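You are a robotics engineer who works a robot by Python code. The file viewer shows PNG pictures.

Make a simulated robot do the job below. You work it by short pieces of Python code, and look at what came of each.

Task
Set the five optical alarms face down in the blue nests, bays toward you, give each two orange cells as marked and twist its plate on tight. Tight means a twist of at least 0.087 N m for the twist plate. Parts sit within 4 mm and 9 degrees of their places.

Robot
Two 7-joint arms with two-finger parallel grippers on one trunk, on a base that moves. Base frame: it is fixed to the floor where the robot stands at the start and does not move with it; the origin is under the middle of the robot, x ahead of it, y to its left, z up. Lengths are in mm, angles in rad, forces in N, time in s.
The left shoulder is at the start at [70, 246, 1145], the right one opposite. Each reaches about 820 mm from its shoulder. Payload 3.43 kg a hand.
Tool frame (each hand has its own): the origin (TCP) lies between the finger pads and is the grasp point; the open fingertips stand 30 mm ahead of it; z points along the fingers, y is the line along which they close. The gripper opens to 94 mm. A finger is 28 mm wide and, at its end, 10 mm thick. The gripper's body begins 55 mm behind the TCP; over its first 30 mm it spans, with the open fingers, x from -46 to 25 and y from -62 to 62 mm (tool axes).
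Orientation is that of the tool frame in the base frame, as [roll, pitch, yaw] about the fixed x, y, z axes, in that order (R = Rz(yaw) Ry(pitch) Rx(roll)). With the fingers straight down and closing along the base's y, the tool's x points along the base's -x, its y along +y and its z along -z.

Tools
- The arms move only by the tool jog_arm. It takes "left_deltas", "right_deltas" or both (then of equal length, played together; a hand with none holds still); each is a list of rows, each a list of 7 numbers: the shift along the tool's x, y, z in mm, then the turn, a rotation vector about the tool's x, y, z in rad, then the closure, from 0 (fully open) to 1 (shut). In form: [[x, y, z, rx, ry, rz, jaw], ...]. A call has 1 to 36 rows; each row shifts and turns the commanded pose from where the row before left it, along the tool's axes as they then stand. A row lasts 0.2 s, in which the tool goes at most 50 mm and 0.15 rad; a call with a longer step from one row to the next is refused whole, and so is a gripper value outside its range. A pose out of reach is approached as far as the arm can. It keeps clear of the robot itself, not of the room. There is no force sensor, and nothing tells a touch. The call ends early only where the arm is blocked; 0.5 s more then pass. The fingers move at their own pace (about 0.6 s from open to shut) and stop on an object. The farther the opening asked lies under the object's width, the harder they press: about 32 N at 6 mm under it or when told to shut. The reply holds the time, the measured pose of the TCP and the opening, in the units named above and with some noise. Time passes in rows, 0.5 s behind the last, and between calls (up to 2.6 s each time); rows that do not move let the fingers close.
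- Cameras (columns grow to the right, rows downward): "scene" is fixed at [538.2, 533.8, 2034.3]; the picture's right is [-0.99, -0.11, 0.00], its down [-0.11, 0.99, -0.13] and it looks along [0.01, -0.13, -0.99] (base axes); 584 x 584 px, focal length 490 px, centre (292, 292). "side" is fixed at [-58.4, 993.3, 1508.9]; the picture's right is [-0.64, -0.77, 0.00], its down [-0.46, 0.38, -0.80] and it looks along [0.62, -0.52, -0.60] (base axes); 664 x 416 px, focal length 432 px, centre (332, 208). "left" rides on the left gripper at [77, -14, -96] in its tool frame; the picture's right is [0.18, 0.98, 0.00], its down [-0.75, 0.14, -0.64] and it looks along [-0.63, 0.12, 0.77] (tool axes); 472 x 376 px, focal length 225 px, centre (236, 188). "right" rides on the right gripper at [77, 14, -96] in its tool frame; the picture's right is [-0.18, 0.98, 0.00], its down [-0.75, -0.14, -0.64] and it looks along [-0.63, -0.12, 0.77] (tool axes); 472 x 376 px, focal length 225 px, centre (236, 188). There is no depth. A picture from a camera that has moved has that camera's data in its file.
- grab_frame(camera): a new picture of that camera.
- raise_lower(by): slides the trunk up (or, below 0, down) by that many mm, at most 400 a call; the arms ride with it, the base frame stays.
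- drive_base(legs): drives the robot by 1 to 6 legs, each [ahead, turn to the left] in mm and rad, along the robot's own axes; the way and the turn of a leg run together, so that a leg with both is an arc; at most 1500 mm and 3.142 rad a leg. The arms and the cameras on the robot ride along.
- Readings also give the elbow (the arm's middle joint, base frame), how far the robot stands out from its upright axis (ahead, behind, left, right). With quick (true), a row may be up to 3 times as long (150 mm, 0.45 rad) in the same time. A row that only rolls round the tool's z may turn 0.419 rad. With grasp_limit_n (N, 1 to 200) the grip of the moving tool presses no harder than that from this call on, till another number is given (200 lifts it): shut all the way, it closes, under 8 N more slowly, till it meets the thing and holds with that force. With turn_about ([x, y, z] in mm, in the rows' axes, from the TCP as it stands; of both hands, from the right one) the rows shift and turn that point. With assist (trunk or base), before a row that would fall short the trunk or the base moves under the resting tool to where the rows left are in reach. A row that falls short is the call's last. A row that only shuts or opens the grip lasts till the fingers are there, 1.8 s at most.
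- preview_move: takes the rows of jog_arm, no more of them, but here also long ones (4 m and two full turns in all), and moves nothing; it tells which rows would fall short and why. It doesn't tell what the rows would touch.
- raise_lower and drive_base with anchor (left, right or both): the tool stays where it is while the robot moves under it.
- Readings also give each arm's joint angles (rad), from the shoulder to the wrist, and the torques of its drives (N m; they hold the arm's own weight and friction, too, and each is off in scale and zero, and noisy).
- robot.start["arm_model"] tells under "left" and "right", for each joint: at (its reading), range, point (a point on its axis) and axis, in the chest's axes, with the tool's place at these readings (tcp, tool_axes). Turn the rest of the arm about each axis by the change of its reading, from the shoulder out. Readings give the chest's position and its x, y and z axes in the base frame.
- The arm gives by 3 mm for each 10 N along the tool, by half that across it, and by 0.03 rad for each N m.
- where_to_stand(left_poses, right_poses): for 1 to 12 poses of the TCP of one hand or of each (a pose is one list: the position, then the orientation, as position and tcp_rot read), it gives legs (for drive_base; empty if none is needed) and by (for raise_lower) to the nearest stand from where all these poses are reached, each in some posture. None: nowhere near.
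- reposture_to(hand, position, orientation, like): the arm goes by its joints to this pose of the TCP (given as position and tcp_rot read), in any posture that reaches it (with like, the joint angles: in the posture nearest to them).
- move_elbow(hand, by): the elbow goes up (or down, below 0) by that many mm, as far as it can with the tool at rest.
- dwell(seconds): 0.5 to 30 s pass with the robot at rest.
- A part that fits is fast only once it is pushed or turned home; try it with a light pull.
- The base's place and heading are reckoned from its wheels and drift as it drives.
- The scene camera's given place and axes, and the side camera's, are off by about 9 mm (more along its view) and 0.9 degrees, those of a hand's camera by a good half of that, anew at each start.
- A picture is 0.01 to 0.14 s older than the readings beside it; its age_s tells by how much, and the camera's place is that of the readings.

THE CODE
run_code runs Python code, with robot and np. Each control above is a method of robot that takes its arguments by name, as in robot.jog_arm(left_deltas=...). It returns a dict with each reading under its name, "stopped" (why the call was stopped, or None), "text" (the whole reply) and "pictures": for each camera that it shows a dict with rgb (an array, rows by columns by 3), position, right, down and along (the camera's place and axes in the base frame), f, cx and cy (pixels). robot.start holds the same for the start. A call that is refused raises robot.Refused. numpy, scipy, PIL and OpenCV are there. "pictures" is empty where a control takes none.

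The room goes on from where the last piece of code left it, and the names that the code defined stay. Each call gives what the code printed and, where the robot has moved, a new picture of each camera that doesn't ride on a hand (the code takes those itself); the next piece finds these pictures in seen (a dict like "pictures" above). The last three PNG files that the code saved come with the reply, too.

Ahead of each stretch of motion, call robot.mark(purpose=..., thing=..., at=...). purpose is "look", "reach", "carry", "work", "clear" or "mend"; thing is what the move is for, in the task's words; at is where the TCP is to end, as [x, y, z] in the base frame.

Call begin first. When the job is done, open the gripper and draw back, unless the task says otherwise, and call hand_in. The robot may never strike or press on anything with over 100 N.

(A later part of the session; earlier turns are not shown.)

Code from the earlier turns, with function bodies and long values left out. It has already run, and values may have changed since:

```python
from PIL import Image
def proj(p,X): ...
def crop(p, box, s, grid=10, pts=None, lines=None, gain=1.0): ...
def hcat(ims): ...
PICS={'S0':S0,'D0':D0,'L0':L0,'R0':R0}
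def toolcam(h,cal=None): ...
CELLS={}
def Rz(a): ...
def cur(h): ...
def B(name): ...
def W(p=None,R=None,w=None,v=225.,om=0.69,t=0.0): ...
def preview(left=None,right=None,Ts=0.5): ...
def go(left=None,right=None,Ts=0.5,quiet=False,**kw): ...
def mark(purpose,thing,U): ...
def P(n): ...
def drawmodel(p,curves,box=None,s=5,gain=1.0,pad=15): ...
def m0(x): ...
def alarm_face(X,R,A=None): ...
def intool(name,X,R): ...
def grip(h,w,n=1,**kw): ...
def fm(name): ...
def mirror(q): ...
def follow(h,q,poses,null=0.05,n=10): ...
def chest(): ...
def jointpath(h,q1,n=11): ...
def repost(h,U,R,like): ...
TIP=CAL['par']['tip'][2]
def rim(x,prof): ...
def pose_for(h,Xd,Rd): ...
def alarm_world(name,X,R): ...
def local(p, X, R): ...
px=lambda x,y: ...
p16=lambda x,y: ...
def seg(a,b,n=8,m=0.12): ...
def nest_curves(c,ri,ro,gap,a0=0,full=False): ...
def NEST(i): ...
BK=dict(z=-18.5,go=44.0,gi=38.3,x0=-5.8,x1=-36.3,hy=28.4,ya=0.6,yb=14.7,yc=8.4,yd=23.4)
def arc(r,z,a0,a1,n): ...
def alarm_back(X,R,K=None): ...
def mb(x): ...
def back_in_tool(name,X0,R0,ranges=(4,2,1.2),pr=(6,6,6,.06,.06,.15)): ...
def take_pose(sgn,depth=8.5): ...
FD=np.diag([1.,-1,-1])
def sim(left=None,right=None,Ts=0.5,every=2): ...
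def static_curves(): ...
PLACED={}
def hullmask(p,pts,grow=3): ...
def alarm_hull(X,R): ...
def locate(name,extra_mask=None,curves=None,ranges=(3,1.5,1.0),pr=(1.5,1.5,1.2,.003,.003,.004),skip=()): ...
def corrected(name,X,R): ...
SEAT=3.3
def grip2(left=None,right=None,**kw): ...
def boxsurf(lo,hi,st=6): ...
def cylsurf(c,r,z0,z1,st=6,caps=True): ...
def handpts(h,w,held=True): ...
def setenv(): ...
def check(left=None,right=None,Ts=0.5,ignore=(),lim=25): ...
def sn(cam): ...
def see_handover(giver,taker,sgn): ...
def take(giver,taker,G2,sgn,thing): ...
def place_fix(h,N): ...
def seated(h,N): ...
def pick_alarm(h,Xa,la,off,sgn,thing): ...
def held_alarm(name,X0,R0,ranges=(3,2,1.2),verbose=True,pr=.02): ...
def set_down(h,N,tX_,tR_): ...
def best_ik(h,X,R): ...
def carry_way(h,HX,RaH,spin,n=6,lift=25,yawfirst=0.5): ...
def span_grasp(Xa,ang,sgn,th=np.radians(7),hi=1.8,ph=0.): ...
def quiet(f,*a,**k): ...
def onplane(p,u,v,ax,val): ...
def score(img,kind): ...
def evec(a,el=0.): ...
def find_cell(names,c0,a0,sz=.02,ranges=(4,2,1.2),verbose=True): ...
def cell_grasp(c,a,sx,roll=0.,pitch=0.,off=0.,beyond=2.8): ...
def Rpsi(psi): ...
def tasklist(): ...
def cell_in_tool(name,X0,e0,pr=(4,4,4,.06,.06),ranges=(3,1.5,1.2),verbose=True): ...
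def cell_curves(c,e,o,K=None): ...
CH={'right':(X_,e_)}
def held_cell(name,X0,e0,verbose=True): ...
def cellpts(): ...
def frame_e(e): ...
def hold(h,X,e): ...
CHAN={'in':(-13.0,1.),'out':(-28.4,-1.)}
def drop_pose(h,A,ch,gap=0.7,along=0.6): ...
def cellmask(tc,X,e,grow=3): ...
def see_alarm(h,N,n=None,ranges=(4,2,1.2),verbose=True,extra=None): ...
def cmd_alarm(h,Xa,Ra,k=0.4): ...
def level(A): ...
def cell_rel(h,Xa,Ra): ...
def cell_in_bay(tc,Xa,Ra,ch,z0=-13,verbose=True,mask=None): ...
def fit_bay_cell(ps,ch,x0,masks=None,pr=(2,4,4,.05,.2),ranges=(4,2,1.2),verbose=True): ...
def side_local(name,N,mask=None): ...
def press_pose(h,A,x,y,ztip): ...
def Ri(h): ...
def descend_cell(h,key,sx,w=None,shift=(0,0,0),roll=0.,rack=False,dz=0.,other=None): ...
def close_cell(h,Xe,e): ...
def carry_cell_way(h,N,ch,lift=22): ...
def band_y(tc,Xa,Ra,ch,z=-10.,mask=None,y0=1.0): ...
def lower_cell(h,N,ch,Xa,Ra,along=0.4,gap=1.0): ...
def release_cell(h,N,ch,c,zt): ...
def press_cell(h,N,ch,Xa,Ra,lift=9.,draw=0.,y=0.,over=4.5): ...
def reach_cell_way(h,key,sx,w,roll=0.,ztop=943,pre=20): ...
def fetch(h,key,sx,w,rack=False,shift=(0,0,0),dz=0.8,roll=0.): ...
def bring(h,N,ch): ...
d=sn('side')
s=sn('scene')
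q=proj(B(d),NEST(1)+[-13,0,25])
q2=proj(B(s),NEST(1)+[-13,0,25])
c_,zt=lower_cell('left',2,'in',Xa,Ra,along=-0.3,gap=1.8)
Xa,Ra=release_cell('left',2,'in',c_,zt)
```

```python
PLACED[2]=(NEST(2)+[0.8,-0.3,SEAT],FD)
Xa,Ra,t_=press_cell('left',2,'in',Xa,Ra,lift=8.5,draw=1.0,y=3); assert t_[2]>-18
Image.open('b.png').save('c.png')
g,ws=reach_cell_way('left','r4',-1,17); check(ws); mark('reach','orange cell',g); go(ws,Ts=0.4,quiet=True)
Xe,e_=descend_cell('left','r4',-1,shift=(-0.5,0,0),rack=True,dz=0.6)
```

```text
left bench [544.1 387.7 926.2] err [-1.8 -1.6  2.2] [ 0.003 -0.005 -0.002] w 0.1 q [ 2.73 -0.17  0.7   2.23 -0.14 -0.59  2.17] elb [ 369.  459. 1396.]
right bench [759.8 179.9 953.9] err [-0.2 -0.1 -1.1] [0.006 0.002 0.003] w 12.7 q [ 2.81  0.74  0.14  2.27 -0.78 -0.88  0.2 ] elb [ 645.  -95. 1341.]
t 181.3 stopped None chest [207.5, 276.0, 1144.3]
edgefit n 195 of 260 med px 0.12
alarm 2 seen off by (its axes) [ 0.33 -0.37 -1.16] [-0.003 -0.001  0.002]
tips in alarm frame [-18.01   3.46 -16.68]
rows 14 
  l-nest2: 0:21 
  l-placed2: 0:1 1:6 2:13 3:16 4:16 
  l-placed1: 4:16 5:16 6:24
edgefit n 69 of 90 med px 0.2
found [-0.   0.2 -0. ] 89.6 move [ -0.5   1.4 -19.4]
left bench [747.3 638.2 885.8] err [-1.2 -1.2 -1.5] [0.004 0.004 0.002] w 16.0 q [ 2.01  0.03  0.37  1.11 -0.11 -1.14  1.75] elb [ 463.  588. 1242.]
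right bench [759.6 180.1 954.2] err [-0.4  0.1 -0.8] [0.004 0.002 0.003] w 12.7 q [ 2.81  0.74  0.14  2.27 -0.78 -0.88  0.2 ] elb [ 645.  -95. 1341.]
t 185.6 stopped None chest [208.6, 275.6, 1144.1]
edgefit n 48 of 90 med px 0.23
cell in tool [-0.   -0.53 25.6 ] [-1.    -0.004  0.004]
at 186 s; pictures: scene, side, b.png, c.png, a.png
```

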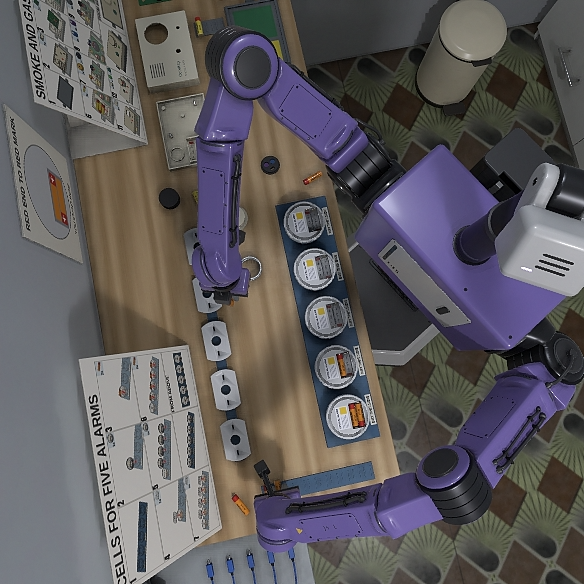

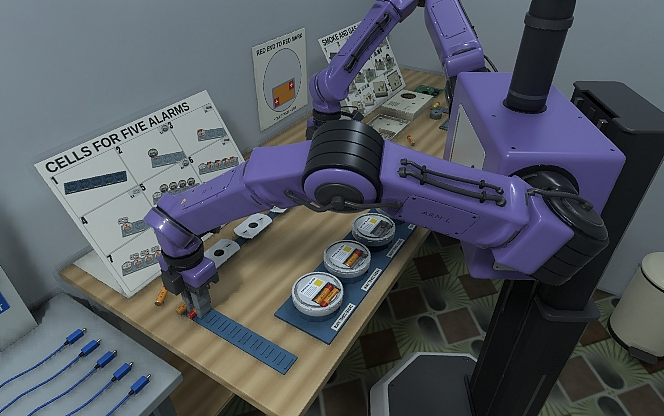

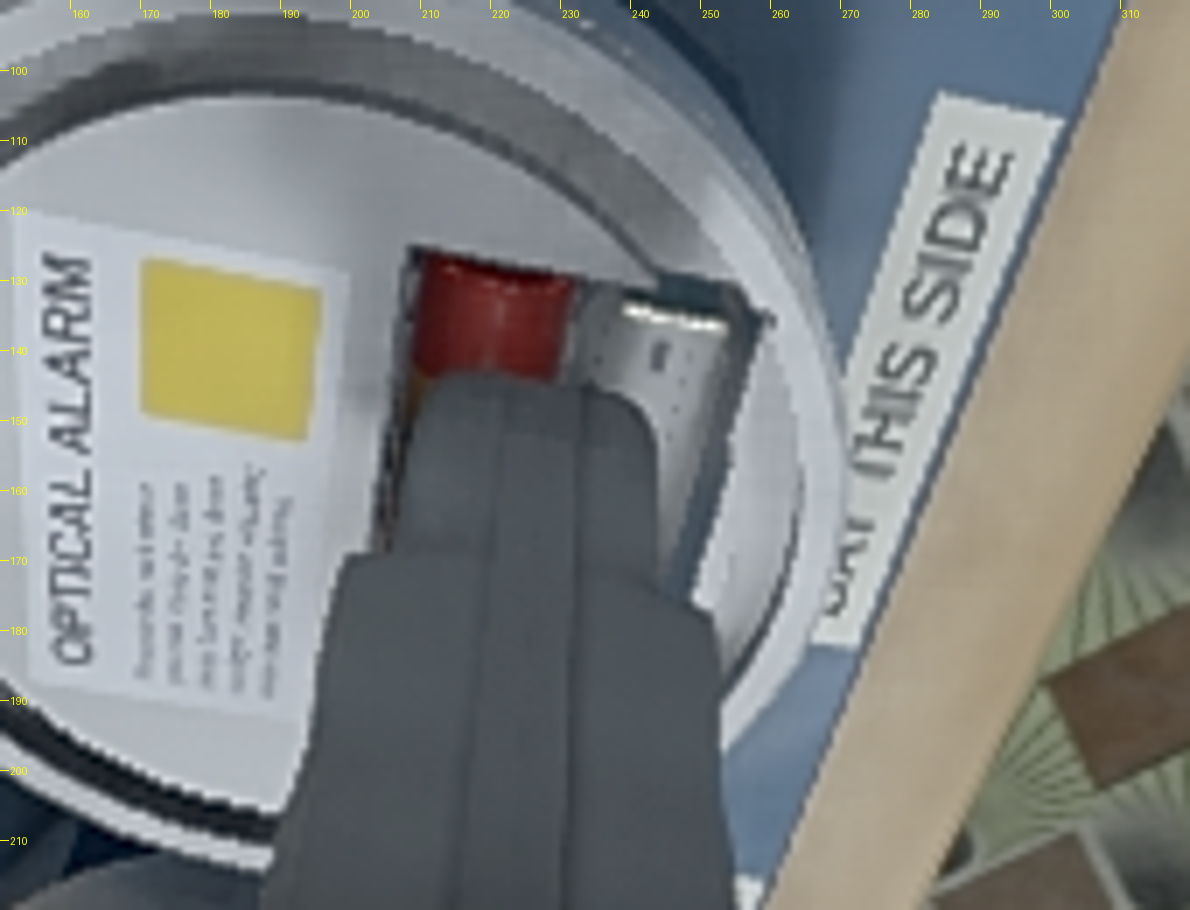

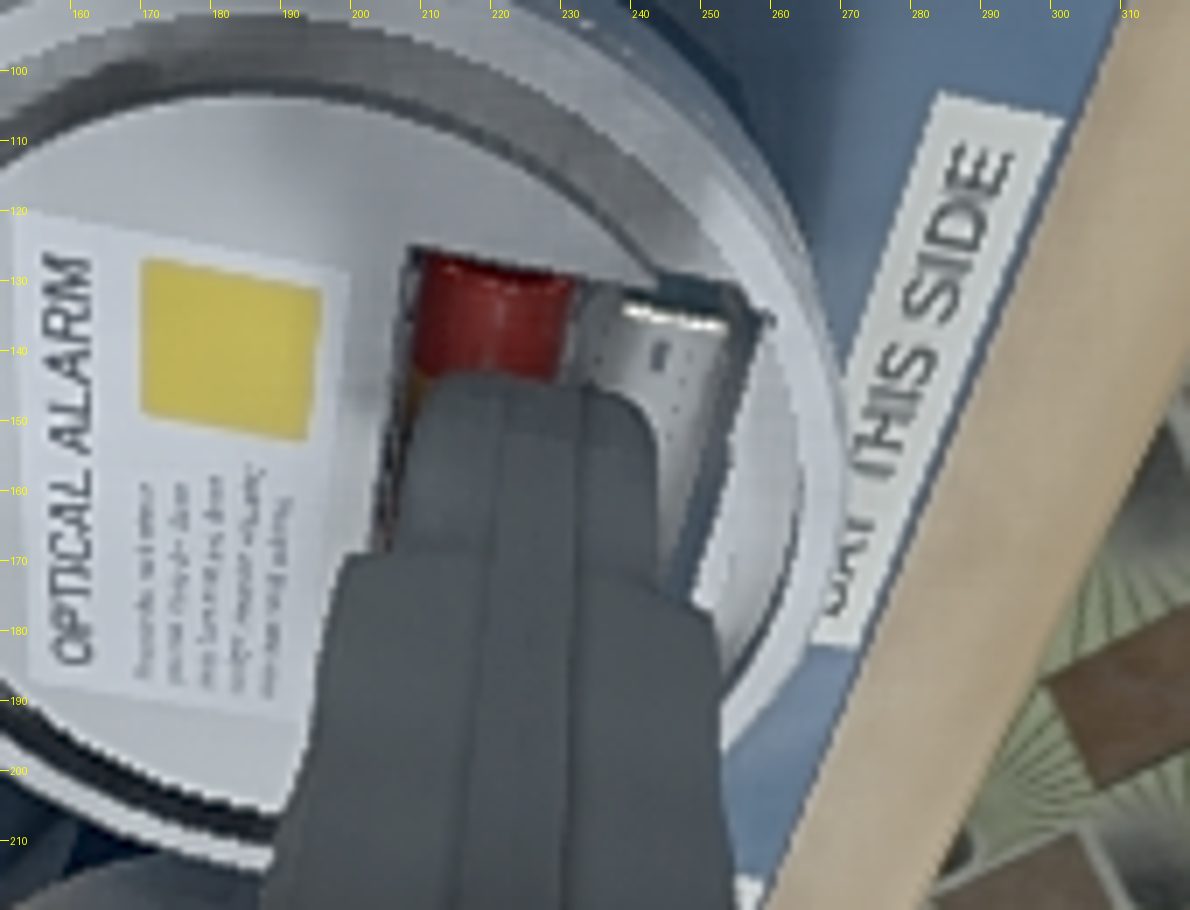

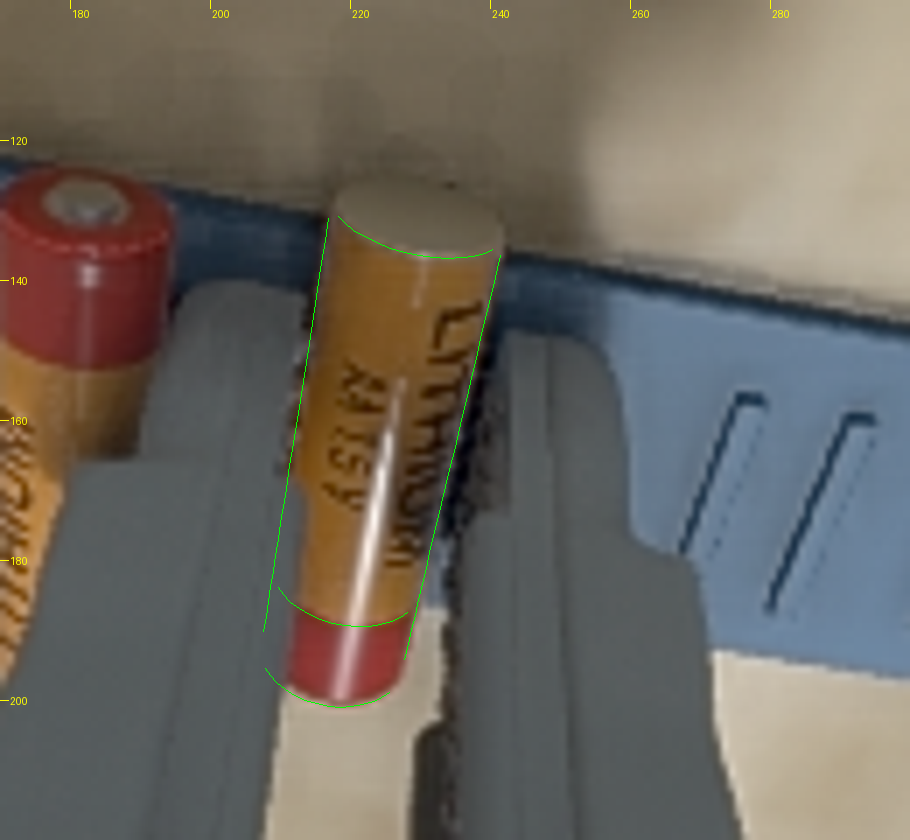

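```python
close_cell('left',Xe,np.array([-1.,0,0]))
Xa,Ra=bring('left',2,'out')
n=[k for k in PICS if k[0]=='L'][-1]; tc=dict(toolcam('left')); tc['rgb']=PICS[n]['rgb']; print('first cell band',band_y(tc,Xa,Ra,'in'))
c_,zt=lower_cell('left',2,'out',Xa,Ra,along=-0.6,gap=1.8)
Xa,Ra=release_cell('left',2,'out',c_,zt)
```

```text
left bench [747.5 638.4 885.7] err [-1.  -1.  -1.6] [0.004 0.002 0.002] w 13.0 q [ 2.01  0.03  0.37  1.11 -0.11 -1.14  1.75] elb [ 463.  588. 1242.]
right bench [759.6 180.1 954.2] err [-0.4  0.1 -0.8] [0.004 0.002 0.003] w 12.7 q [ 2.81  0.74  0.14  2.27 -0.78 -0.88  0.2 ] elb [ 645.  -95. 1341.]
t 186.1 stopped None chest [208.5, 275.6, 1144.1]
edgefit n 44 of 44 med px 0.25
held [-0.1   0.26 25.71] [-1.     0.     0.002]
rows 15 
  l-table: 0:6 
  l-placed2: 13:11 14:10
left bench [532.8 388.9 939.7] err [-2.  -2.  -0.2] [0.002 0.004 0.002] w 13.0 q [ 2.78 -0.13  0.71  2.27 -0.12 -0.62  2.17] elb [ 354.  465. 1404.]
right bench [759.4 180.1 954.3] err [-0.6  0.1 -0.7] [0.006 0.002 0.003] w 12.7 q [ 2.81  0.75  0.15  2.27 -0.78 -0.89  0.21] elb [ 646.  -96. 1337.]
t 189.5 stopped None chest [208.4, 275.4, 1144.2]
edgefit n 41 of 44 med px 0.17
slip [0.2  0.01 0.02]
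edgefit n 206 of 260 med px 0.12
alarm 2 seen off by (its axes) [-0.73 -0.76 -1.6 ] [-0.    -0.002  0.   ]
first cell band 1.4
left bench [535.8 390.5 929.7] err [ 0.6 -1.3 -0.7] [0.001 0.004 0.004] w 13.0 q [ 2.76 -0.15  0.7   2.26 -0.13 -0.59  2.16] elb [ 361.  463. 1400.]
right bench [759.6 180.1 954.2] err [-0.4  0.1 -0.8] [0.006 0.002 0.003] w 12.7 q [ 2.81  0.75  0.15  2.27 -0.78 -0.89  0.21] elb [ 646.  -96. 1337.]
t 190.6 stopped None chest [208.6, 275.5, 1144.2]
edgefit n 201 of 260 med px 0.12
alarm 2 seen off by (its axes) [ 0.71 -1.25 -0.65] [ 0.    -0.001  0.001]
cell in alarm frame [-27.35   1.53 -24.21] [-0.003 -1.    -0.001] tips z -20.77
left bench [535.7 390.4 929.3] err [ 0.5 -1.4 -1.1] [ 0.     0.003 -0.008] w 19.0 q [ 2.75 -0.15  0.7   2.26 -0.14 -0.59  2.16] elb [ 363.  460. 1400.]
right bench [759.6 180.1 954.2] err [-0.4  0.1 -0.8] [0.004 0.002 0.003] w 12.7 q [ 2.81  0.75  0.15  2.27 -0.78 -0.89  0.21] elb [ 646.  -96. 1337.]
t 191.2 stopped None chest [208.5, 275.5, 1144.2]
edgefit n 199 of 260 med px 0.12
alarm 2 seen off by (its axes) [ 0.8  -1.08 -1.14] [-0.002  0.002  0.003]
band 0.38
at 191 s; pictures: scene, side, a.png, b.png
```

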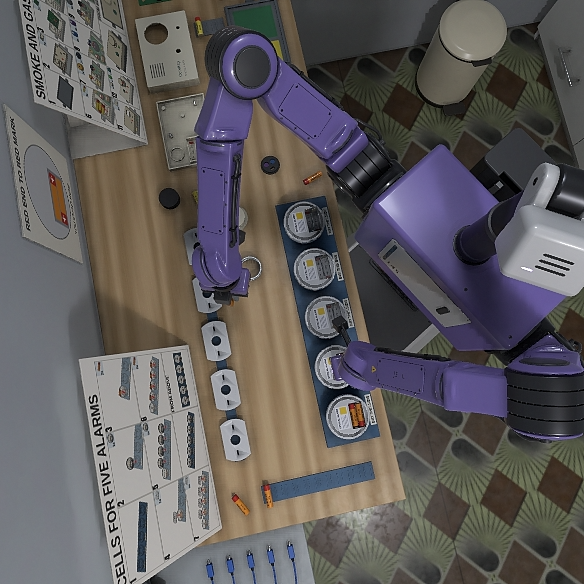

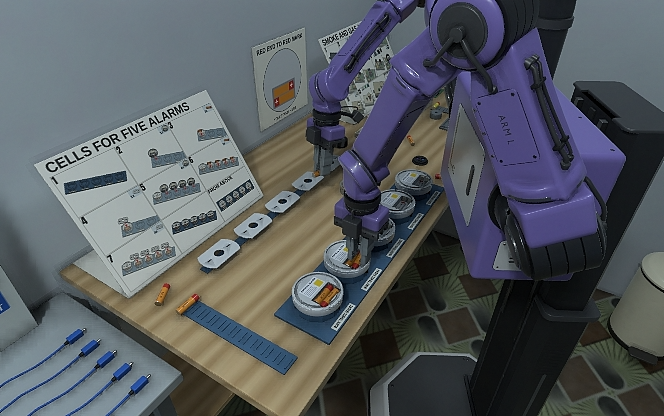

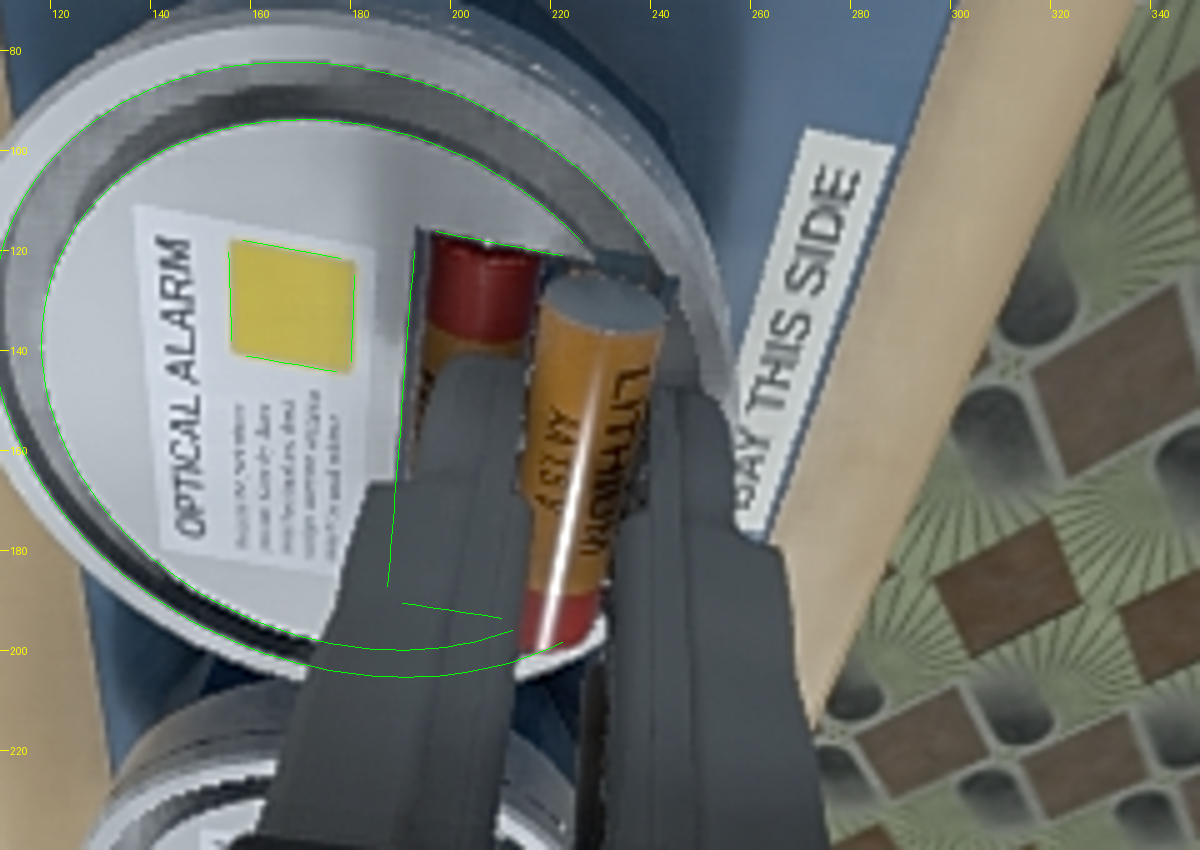

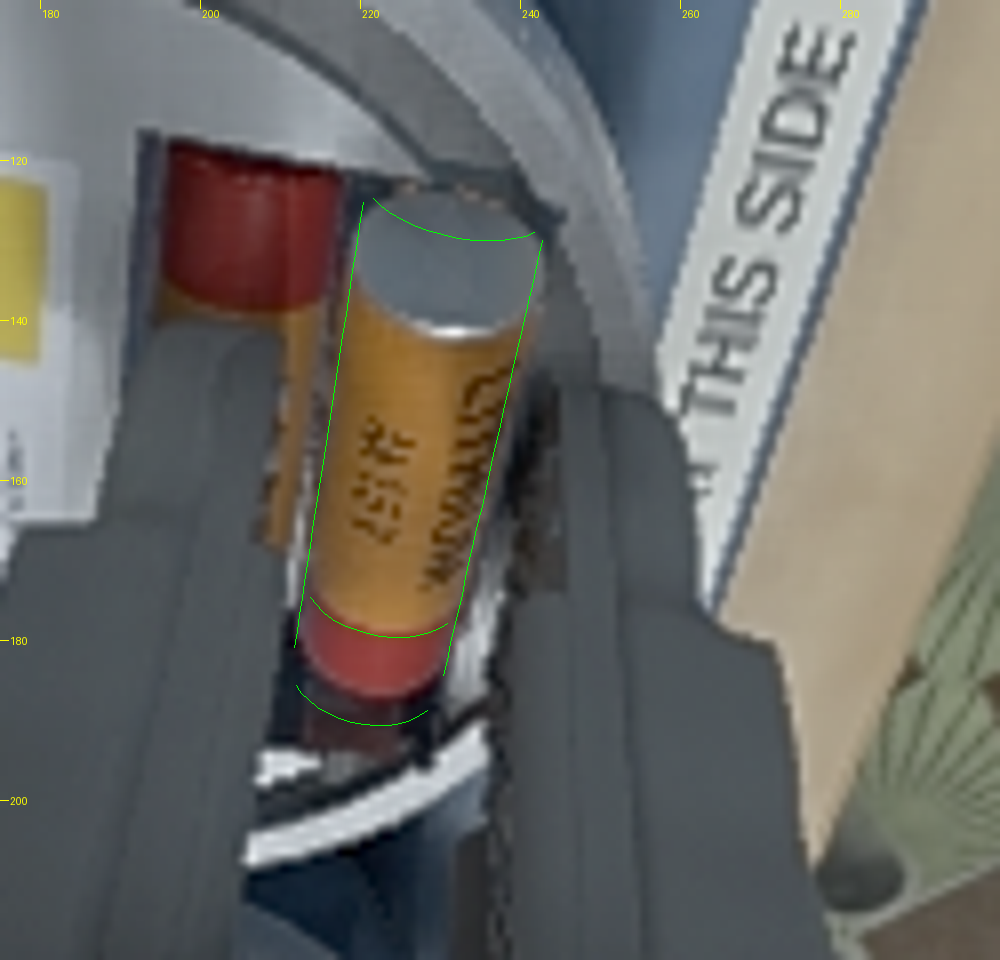

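```python
n=[k for k in PICS if k[0]=='L'][-1]; n,Xa,Ra,tc=see_alarm('left',2,n)
p=local(tc,Xa,Ra); p['rgb']=tc['rgb']
for z0 in(-15,-17):
    c_,e_=fit_bay_cell([p],'out',[-28,1.5,z0,0,.25],[fm(n)],pr=(2,4,.1,.05,.1)); print(np.round(c_,2),np.round(e_,3),'ends',np.round(c_+24*e_,1),np.round(c_-24.7*e_,1))
drawmodel(p,cell_curves(c_,e_,p['position']),(175,100,300,220),8,gain=1.4).save('a.png')
```

```text
edgefit n 199 of 260 med px 0.12
alarm 2 seen off by (its axes) [ 0.8  -1.08 -1.14] [-0.002  0.002  0.003]
edgefit n 71 of 90 med px 0.24
[-27.83   0.82 -15.  ] [ 0.007 -0.949  0.314] ends [-27.7 -22.   -7.5] [-28.   24.3 -22.8]
edgefit n 71 of 90 med px 0.27
[-27.72   2.27 -16.99] [ 0.007 -0.945  0.327] ends [-27.6 -20.4  -9.2] [-27.9  25.6 -25.1]
at 191 s; pictures: a.png
```

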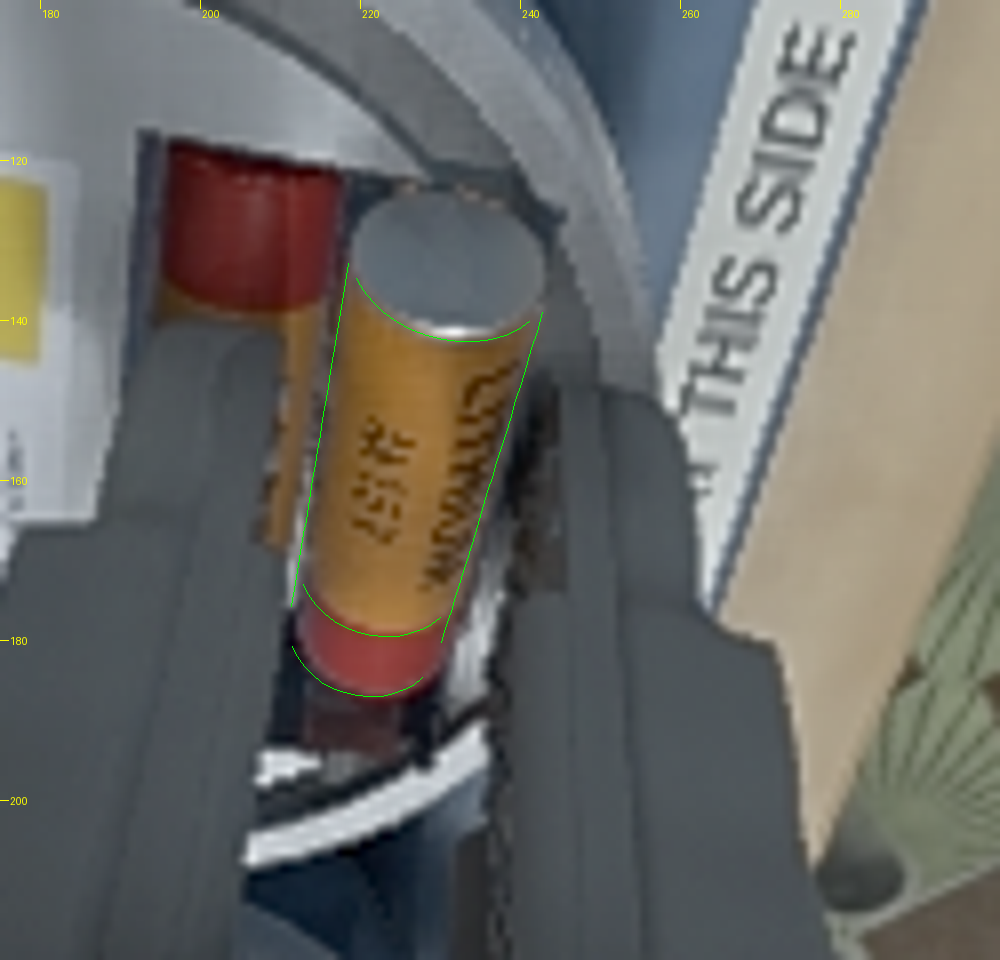

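```python
A=level(cmd_alarm('left',Xa,Ra,0.0)); Xn=Ra.T@(np.array([0,0,TIP])-Xa); print(Xn)
p1=press_pose('left',A,-27.8,Xn[1]+9,-20.0); p2=press_pose('left',A,-27.8,Xn[1]+9-3.6,-20.2)
mark('mend','orange cell',p2[0])
go([W(*p1,v=30)],Ts=0.2,quiet=True)
grip('left',8)
n,Xa,Ra,tc=see_alarm('left',2); im1=crop(tc,(175,100,300,220),7,10,gain=1.4); print(Ra.T@(np.array([0,0,TIP])-Xa))
go([W(p2[0],v=12)],Ts=0.2,quiet=True)
n,Xa,Ra,tc=see_alarm('left',2); im2=crop(tc,(175,100,300,220),7,10,gain=1.4); print(Ra.T@(np.array([0,0,TIP])-Xa))
hcat([im1,im2]).save('a.png')
```

```text
[-27.16062592   1.71507036 -20.51225878]
left bench [534.5 381.5 929.1] err [-0.1 -1.3 -0.9] [ 0.002 -0.007 -0.003] w 13.3 q [ 2.76 -0.17  0.72  2.26 -0.13 -0.58  2.18] elb [ 362.  456. 1401.]
right bench [759.5 180.  954.3] err [-0.5  0.1 -0.7] [0.006 0.002 0.003] w 12.7 q [ 2.81  0.75  0.15  2.27 -0.78 -0.89  0.21] elb [ 646.  -96. 1337.]
t 192.8 stopped None chest [208.5, 275.4, 1144.2]
edgefit n 199 of 260 med px 0.13
alarm 2 seen off by (its axes) [ 0.03 -0.68 -1.41] [-0.    -0.    -0.001]
[-27.4828752    9.81975779 -20.0112763 ]
edgefit n 202 of 260 med px 0.12
alarm 2 seen off by (its axes) [-0.36 -1.02 -0.96] [ 0.001 -0.001 -0.001]
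[-27.99760249   6.33347187 -19.92904571]
at 194 s; pictures: scene, side, a.png
```

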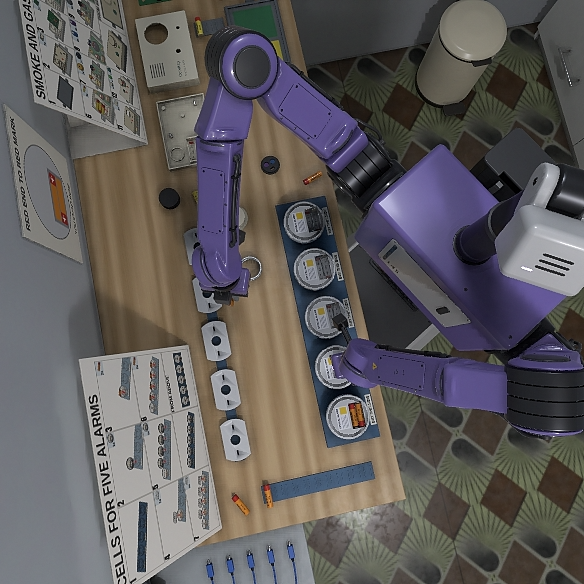

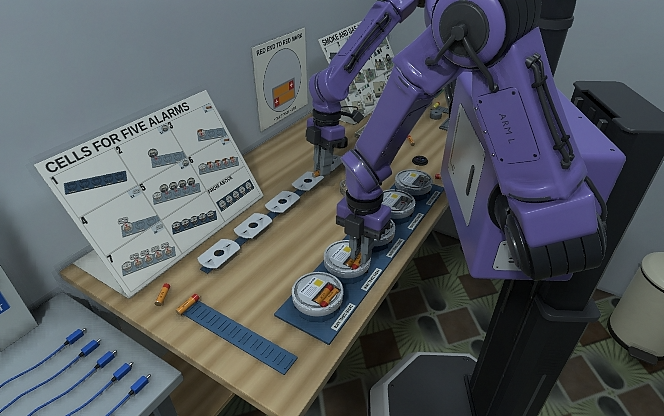

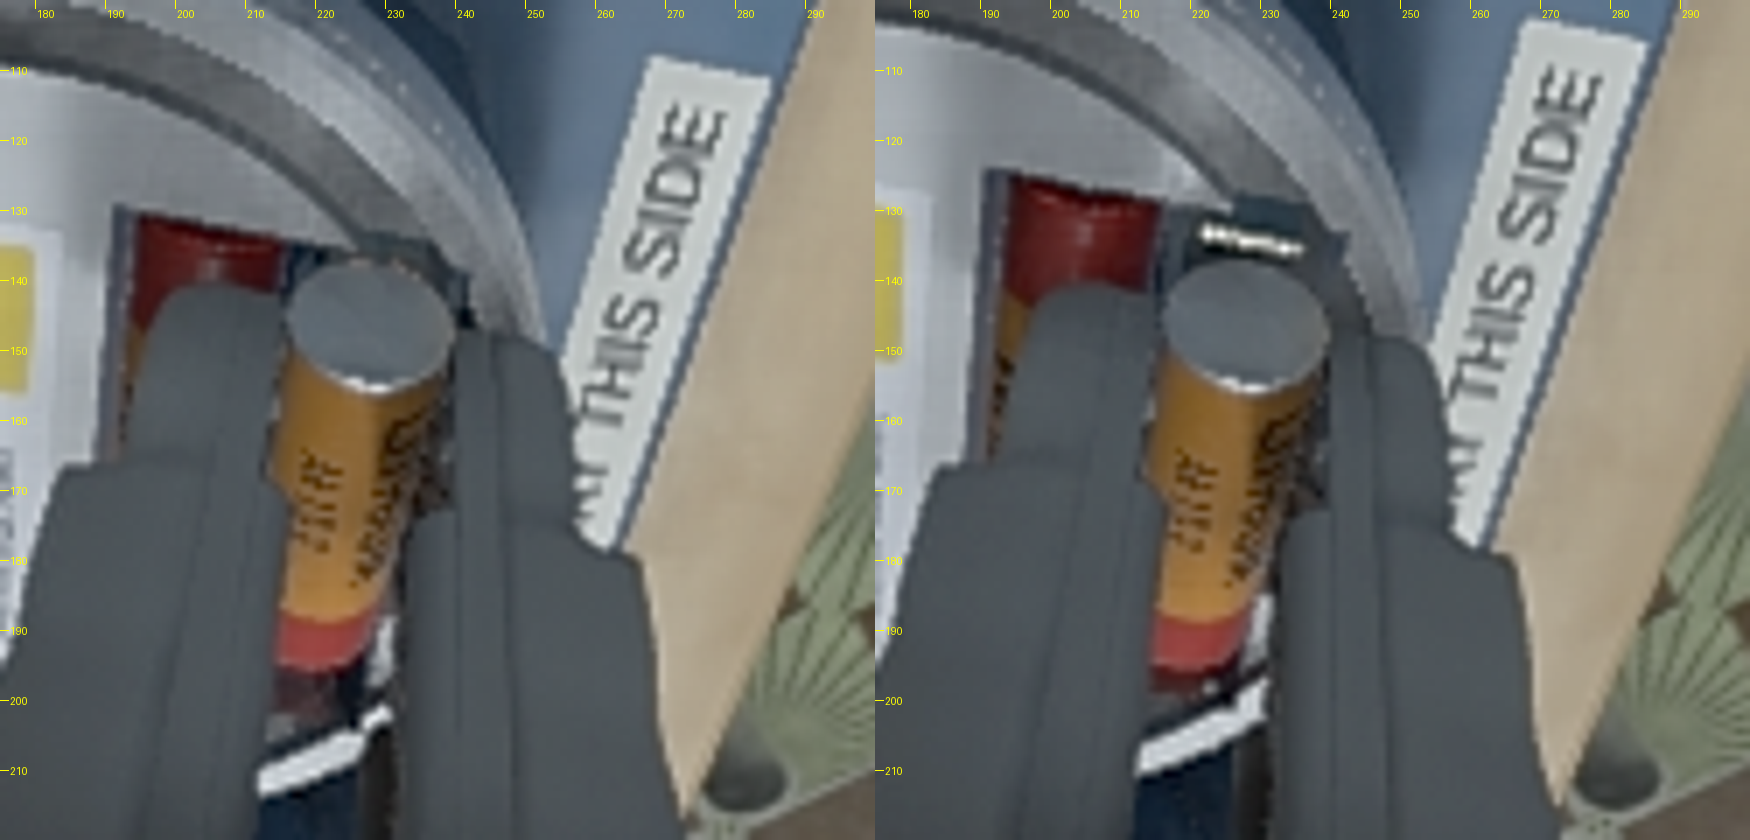

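```python
grip('left',19)
n,Xa,Ra,tc=see_alarm('left',2); p=local(tc,Xa,Ra); p['rgb']=tc['rgb']
drawmodel(p,cell_curves(np.array([-28.2,-1.4,-10]),np.array([0,-1,0.]),p['position']),(175,100,300,220),8,gain=1.4).save('a.png')
```

```text
left bench [534.2 385.7 928.1] err [-0.4 -0.8 -2.1] [ 0.002 -0.005 -0.003] w 19.2 q [ 2.76 -0.16  0.71  2.27 -0.13 -0.57  2.17] elb [ 363.  458. 1399.]
right bench [759.6 180.1 954.2] err [-0.4  0.1 -0.8] [0.006 0.002 0.003] w 12.7 q [ 2.81  0.75  0.15  2.27 -0.78 -0.89  0.21] elb [ 646.  -96. 1337.]
t 194.4 stopped None chest [208.6, 275.5, 1144.2]
edgefit n 195 of 260 med px 0.12
alarm 2 seen off by (its axes) [-0.34 -1.05 -0.78] [-0.    -0.     0.002]
at 194 s; pictures: scene, side, a.png
```

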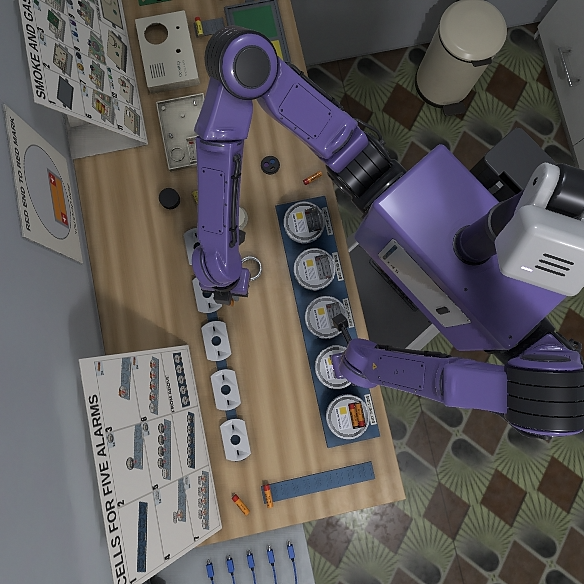

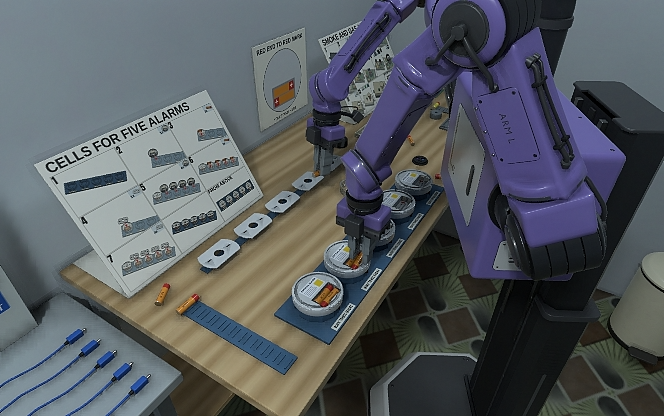

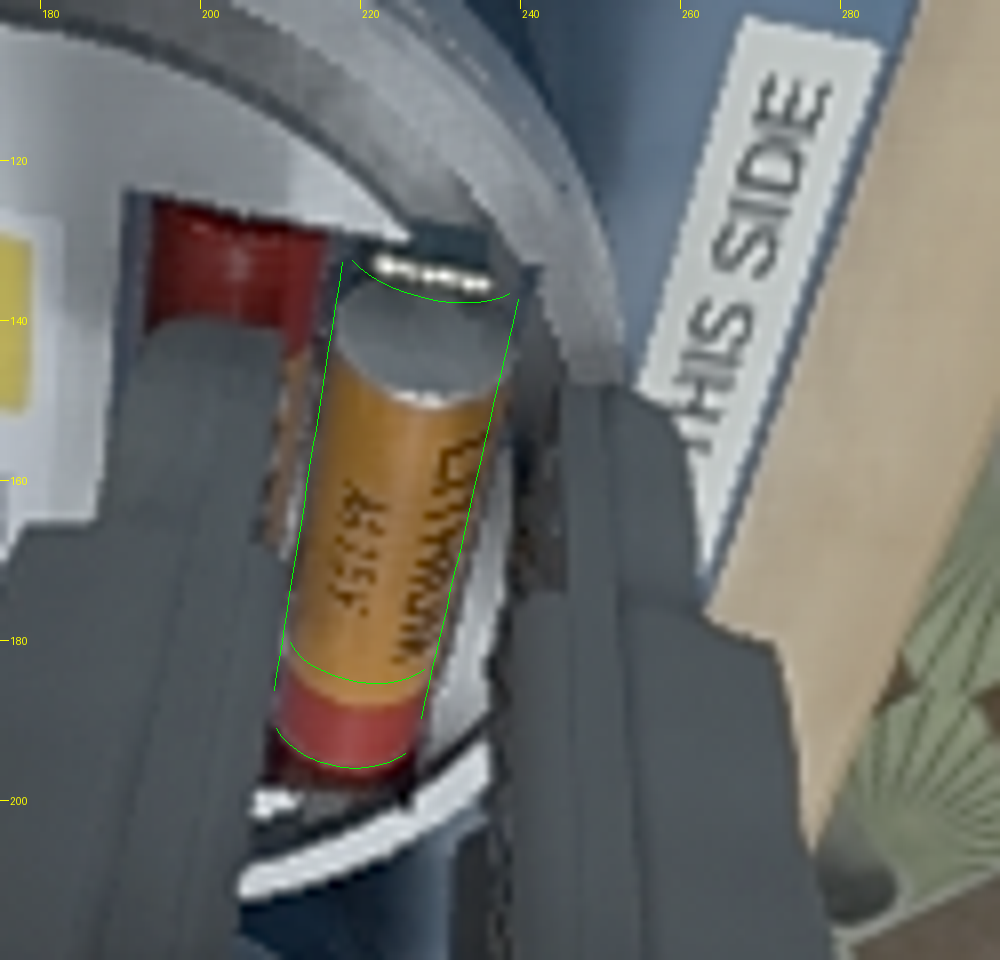

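```python
Xa,Ra,t_=press_cell('left',2,'out',Xa,Ra,lift=11,draw=-1.0,y=-3,over=-0.5)
if t_[2]>-21.5:
    go([W(cur('left')[0]-[0,0,5],v=18)],Ts=0.2)
    n,Xa,Ra,tc=see_alarm('left',2); t_=Ra.T@(np.array([0,0,TIP])-Xa); print('tips',np.round(t_,2)); crop(tc,(150,90,320,220),7,10,gain=1.4).save('a.png')
```

```text
left bench [538.1 389.4 926.9] err [-0.1 -1.  -1.4] [ 0.002 -0.005  0.   ] w 0.0 q [ 2.75 -0.17  0.7   2.25 -0.13 -0.58  2.15] elb [ 369.  459. 1399.]
right bench [759.5 180.  954.3] err [-0.5  0.1 -0.7] [0.006 0.002 0.003] w 12.7 q [ 2.81  0.75  0.15  2.27 -0.78 -0.89  0.21] elb [ 646.  -96. 1337.]
t 196.3 stopped None chest [208.5, 275.4, 1144.2]
edgefit n 207 of 260 med px 0.12
alarm 2 seen off by (its axes) [-0.23 -1.34 -0.84] [ 0.    -0.002  0.009]
tips in alarm frame [-23.6    3.36 -18.02]
left bench [536.7 389.4 925.1] err [-1.5 -1.   1.8] [ 0.003 -0.009  0.002] w 0.0 q [ 2.75 -0.17  0.7   2.26 -0.13 -0.56  2.15] elb [ 366.  457. 1398.]
right bench [759.  179.9 954.5] err [-1.  -0.1 -0.5] [0.006 0.002 0.003] w 12.7 q [ 2.81  0.75  0.15  2.27 -0.78 -0.88  0.21] elb [ 646.  -96. 1337.]
t 197.1 stopped None chest [208.0, 275.0, 1144.5]
edgefit n 208 of 260 med px 0.11
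alarm 2 seen off by (its axes) [-1.06 -1.58 -1.17] [-0.    -0.001  0.008]
tips [-24.42   3.03 -16.83]
at 197 s; pictures: scene, side, b.png, a.png
```

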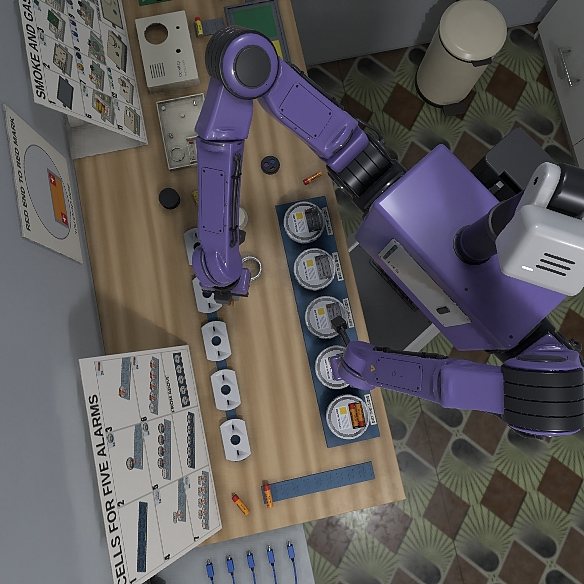

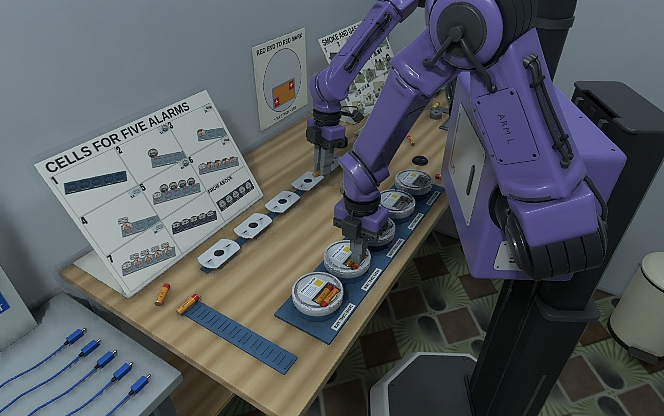

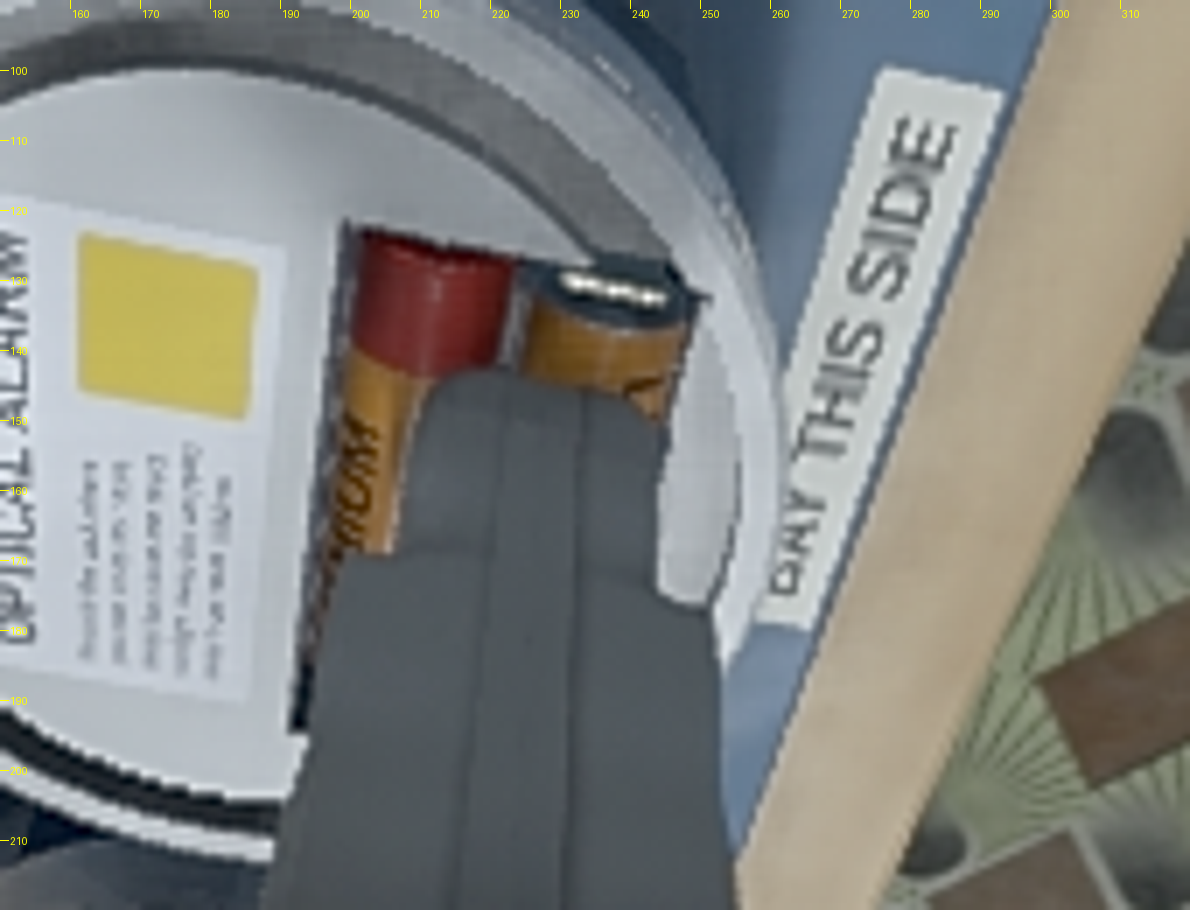

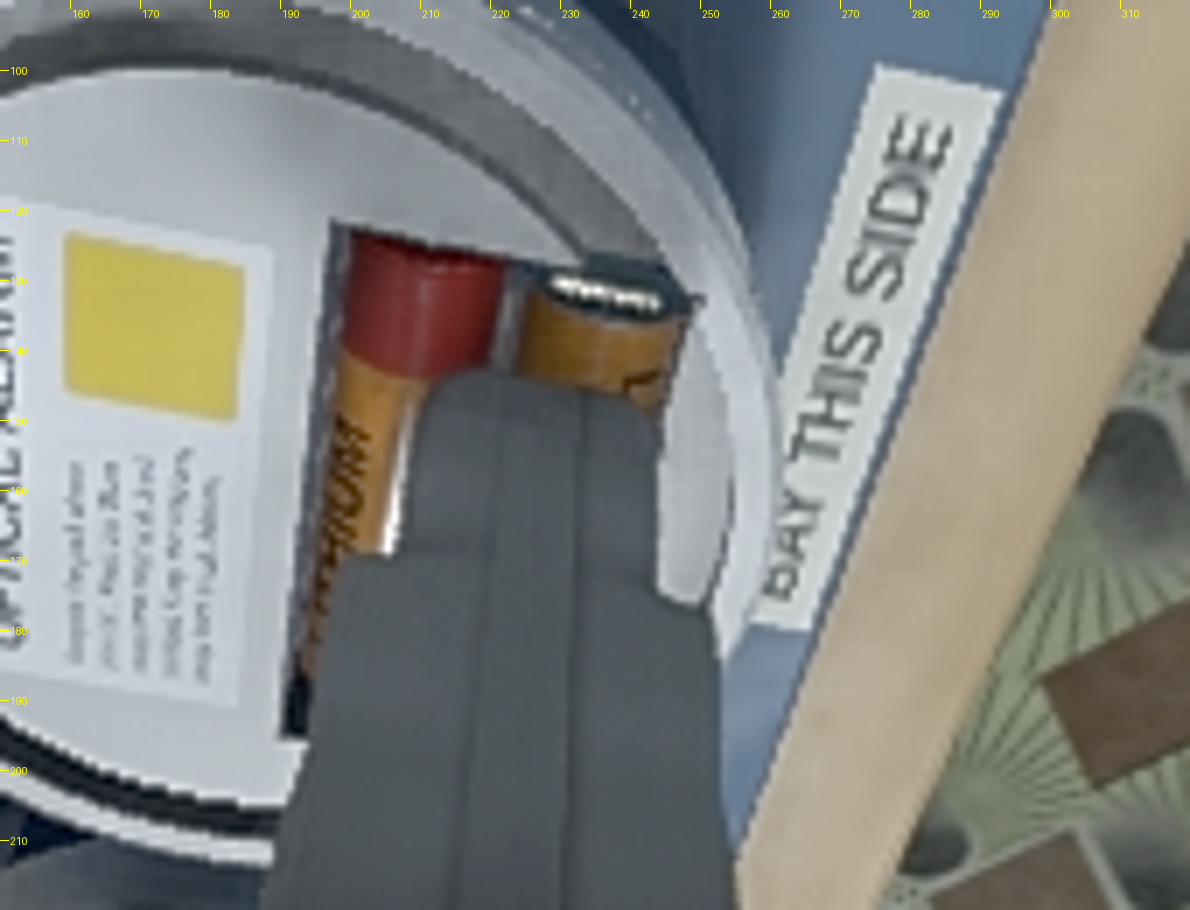

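```python
PLACED[2]=(NEST(2)+[0.3,0.9,SEAT],FD@Rz(.008))
g,ws=reach_cell_way('left','r5',1,21); preview(ws+[W(g)])
fetch('left','r5',1,21,rack=True,dz=0.8)
s=sn('scene'); d=sn('side'); q=proj(B(d),NEST(2)+[-13,55,25]); q2=proj(B(s),NEST(2)+[-13,55,25]); hcat([crop(PICS[d],(q[0]-50,q[1]-50,q[0]+50,q[1]+50),9,10,gain=1.3),crop(PICS[s],(q2[0]-50,q2[1]-50,q2[0]+50,q2[1]+50),9,10,gain=1.3)]).save('c.png')
```

```text
15 rows: every row is in reach
rows 15 
  l-nest2: 0:20 
  l-placed2: 0:2 1:5 2:12 3:16 4:16 
  l-placed1: 4:16 5:16 6:20
edgefit n 86 of 90 med px 0.18
found [-0.6 -1.  -0. ] -90.1 move [  0.    0.6 -19.2]
left bench [775.1 643.6 886.5] err [-0.  -0.7 -1. ] [-0.    -0.002 -0.001] w 21.3 q [ 1.9  -0.    0.4   0.9  -0.08 -1.26  1.76] elb [ 473.  583. 1214.]
right bench [759.5 180.  954.3] err [-0.5  0.1 -0.7] [0.006 0.002 0.003] w 12.7 q [ 2.81  0.75  0.15  2.27 -0.79 -0.88  0.21] elb [ 643.  -96. 1338.]
t 201.7 stopped None chest [207.6, 276.2, 1145.5]
edgefit n 94 of 90 med px 0.16
cell in tool [-0.98 -0.03 26.41] [ 1.     0.001 -0.   ]
left bench [774.8 643.4 886.6] err [-0.3 -0.9 -0.9] [-0.    -0.003 -0.001] w 17.0 q [ 1.9  -0.    0.4   0.9  -0.08 -1.26  1.76] elb [ 473.  583. 1213.]
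right bench [759.5 180.1 954.2] err [-0.5  0.2 -0.8] [0.004 0.002 0.003] w 12.7 q [ 2.8   0.75  0.15  2.27 -0.79 -0.88  0.21] elb [ 643.  -96. 1338.]
t 202.5 stopped stopped in row 1 (left hand): the arm was blocked; the commanded pose is now the measured one chest [207.7, 276.3, 1145.5]
Traceback (most recent call last):
  File "code121", line 3, in <module>
    fetch('left','r5',1,21,rack=True,dz=0.8)
    ~~~~~^^^^^^^^^^^^^^^^^^^^^^^^^^^^^^^^^^^
  File "code113", line 7, in fetch
    Xe,e_=descend_cell(h,key,sx,shift=shift,rack=rack,dz=dz,roll=roll); close_cell(h,Xe,np.array([sx*1.,0,0]))
                                                                        ~~~~~~~~~~^^^^^^^^^^^^^^^^^^^^^^^^^^^^
  File "code108", line 12, in close_cell
    r=grip(h,5); assert 11.5<r[h+'_grip_width']<15
                        ^^^^^^^^^^^^^^^^^^^^^^^^^^
AssertionError
at 203 s; pictures: scene, side, a.png
```

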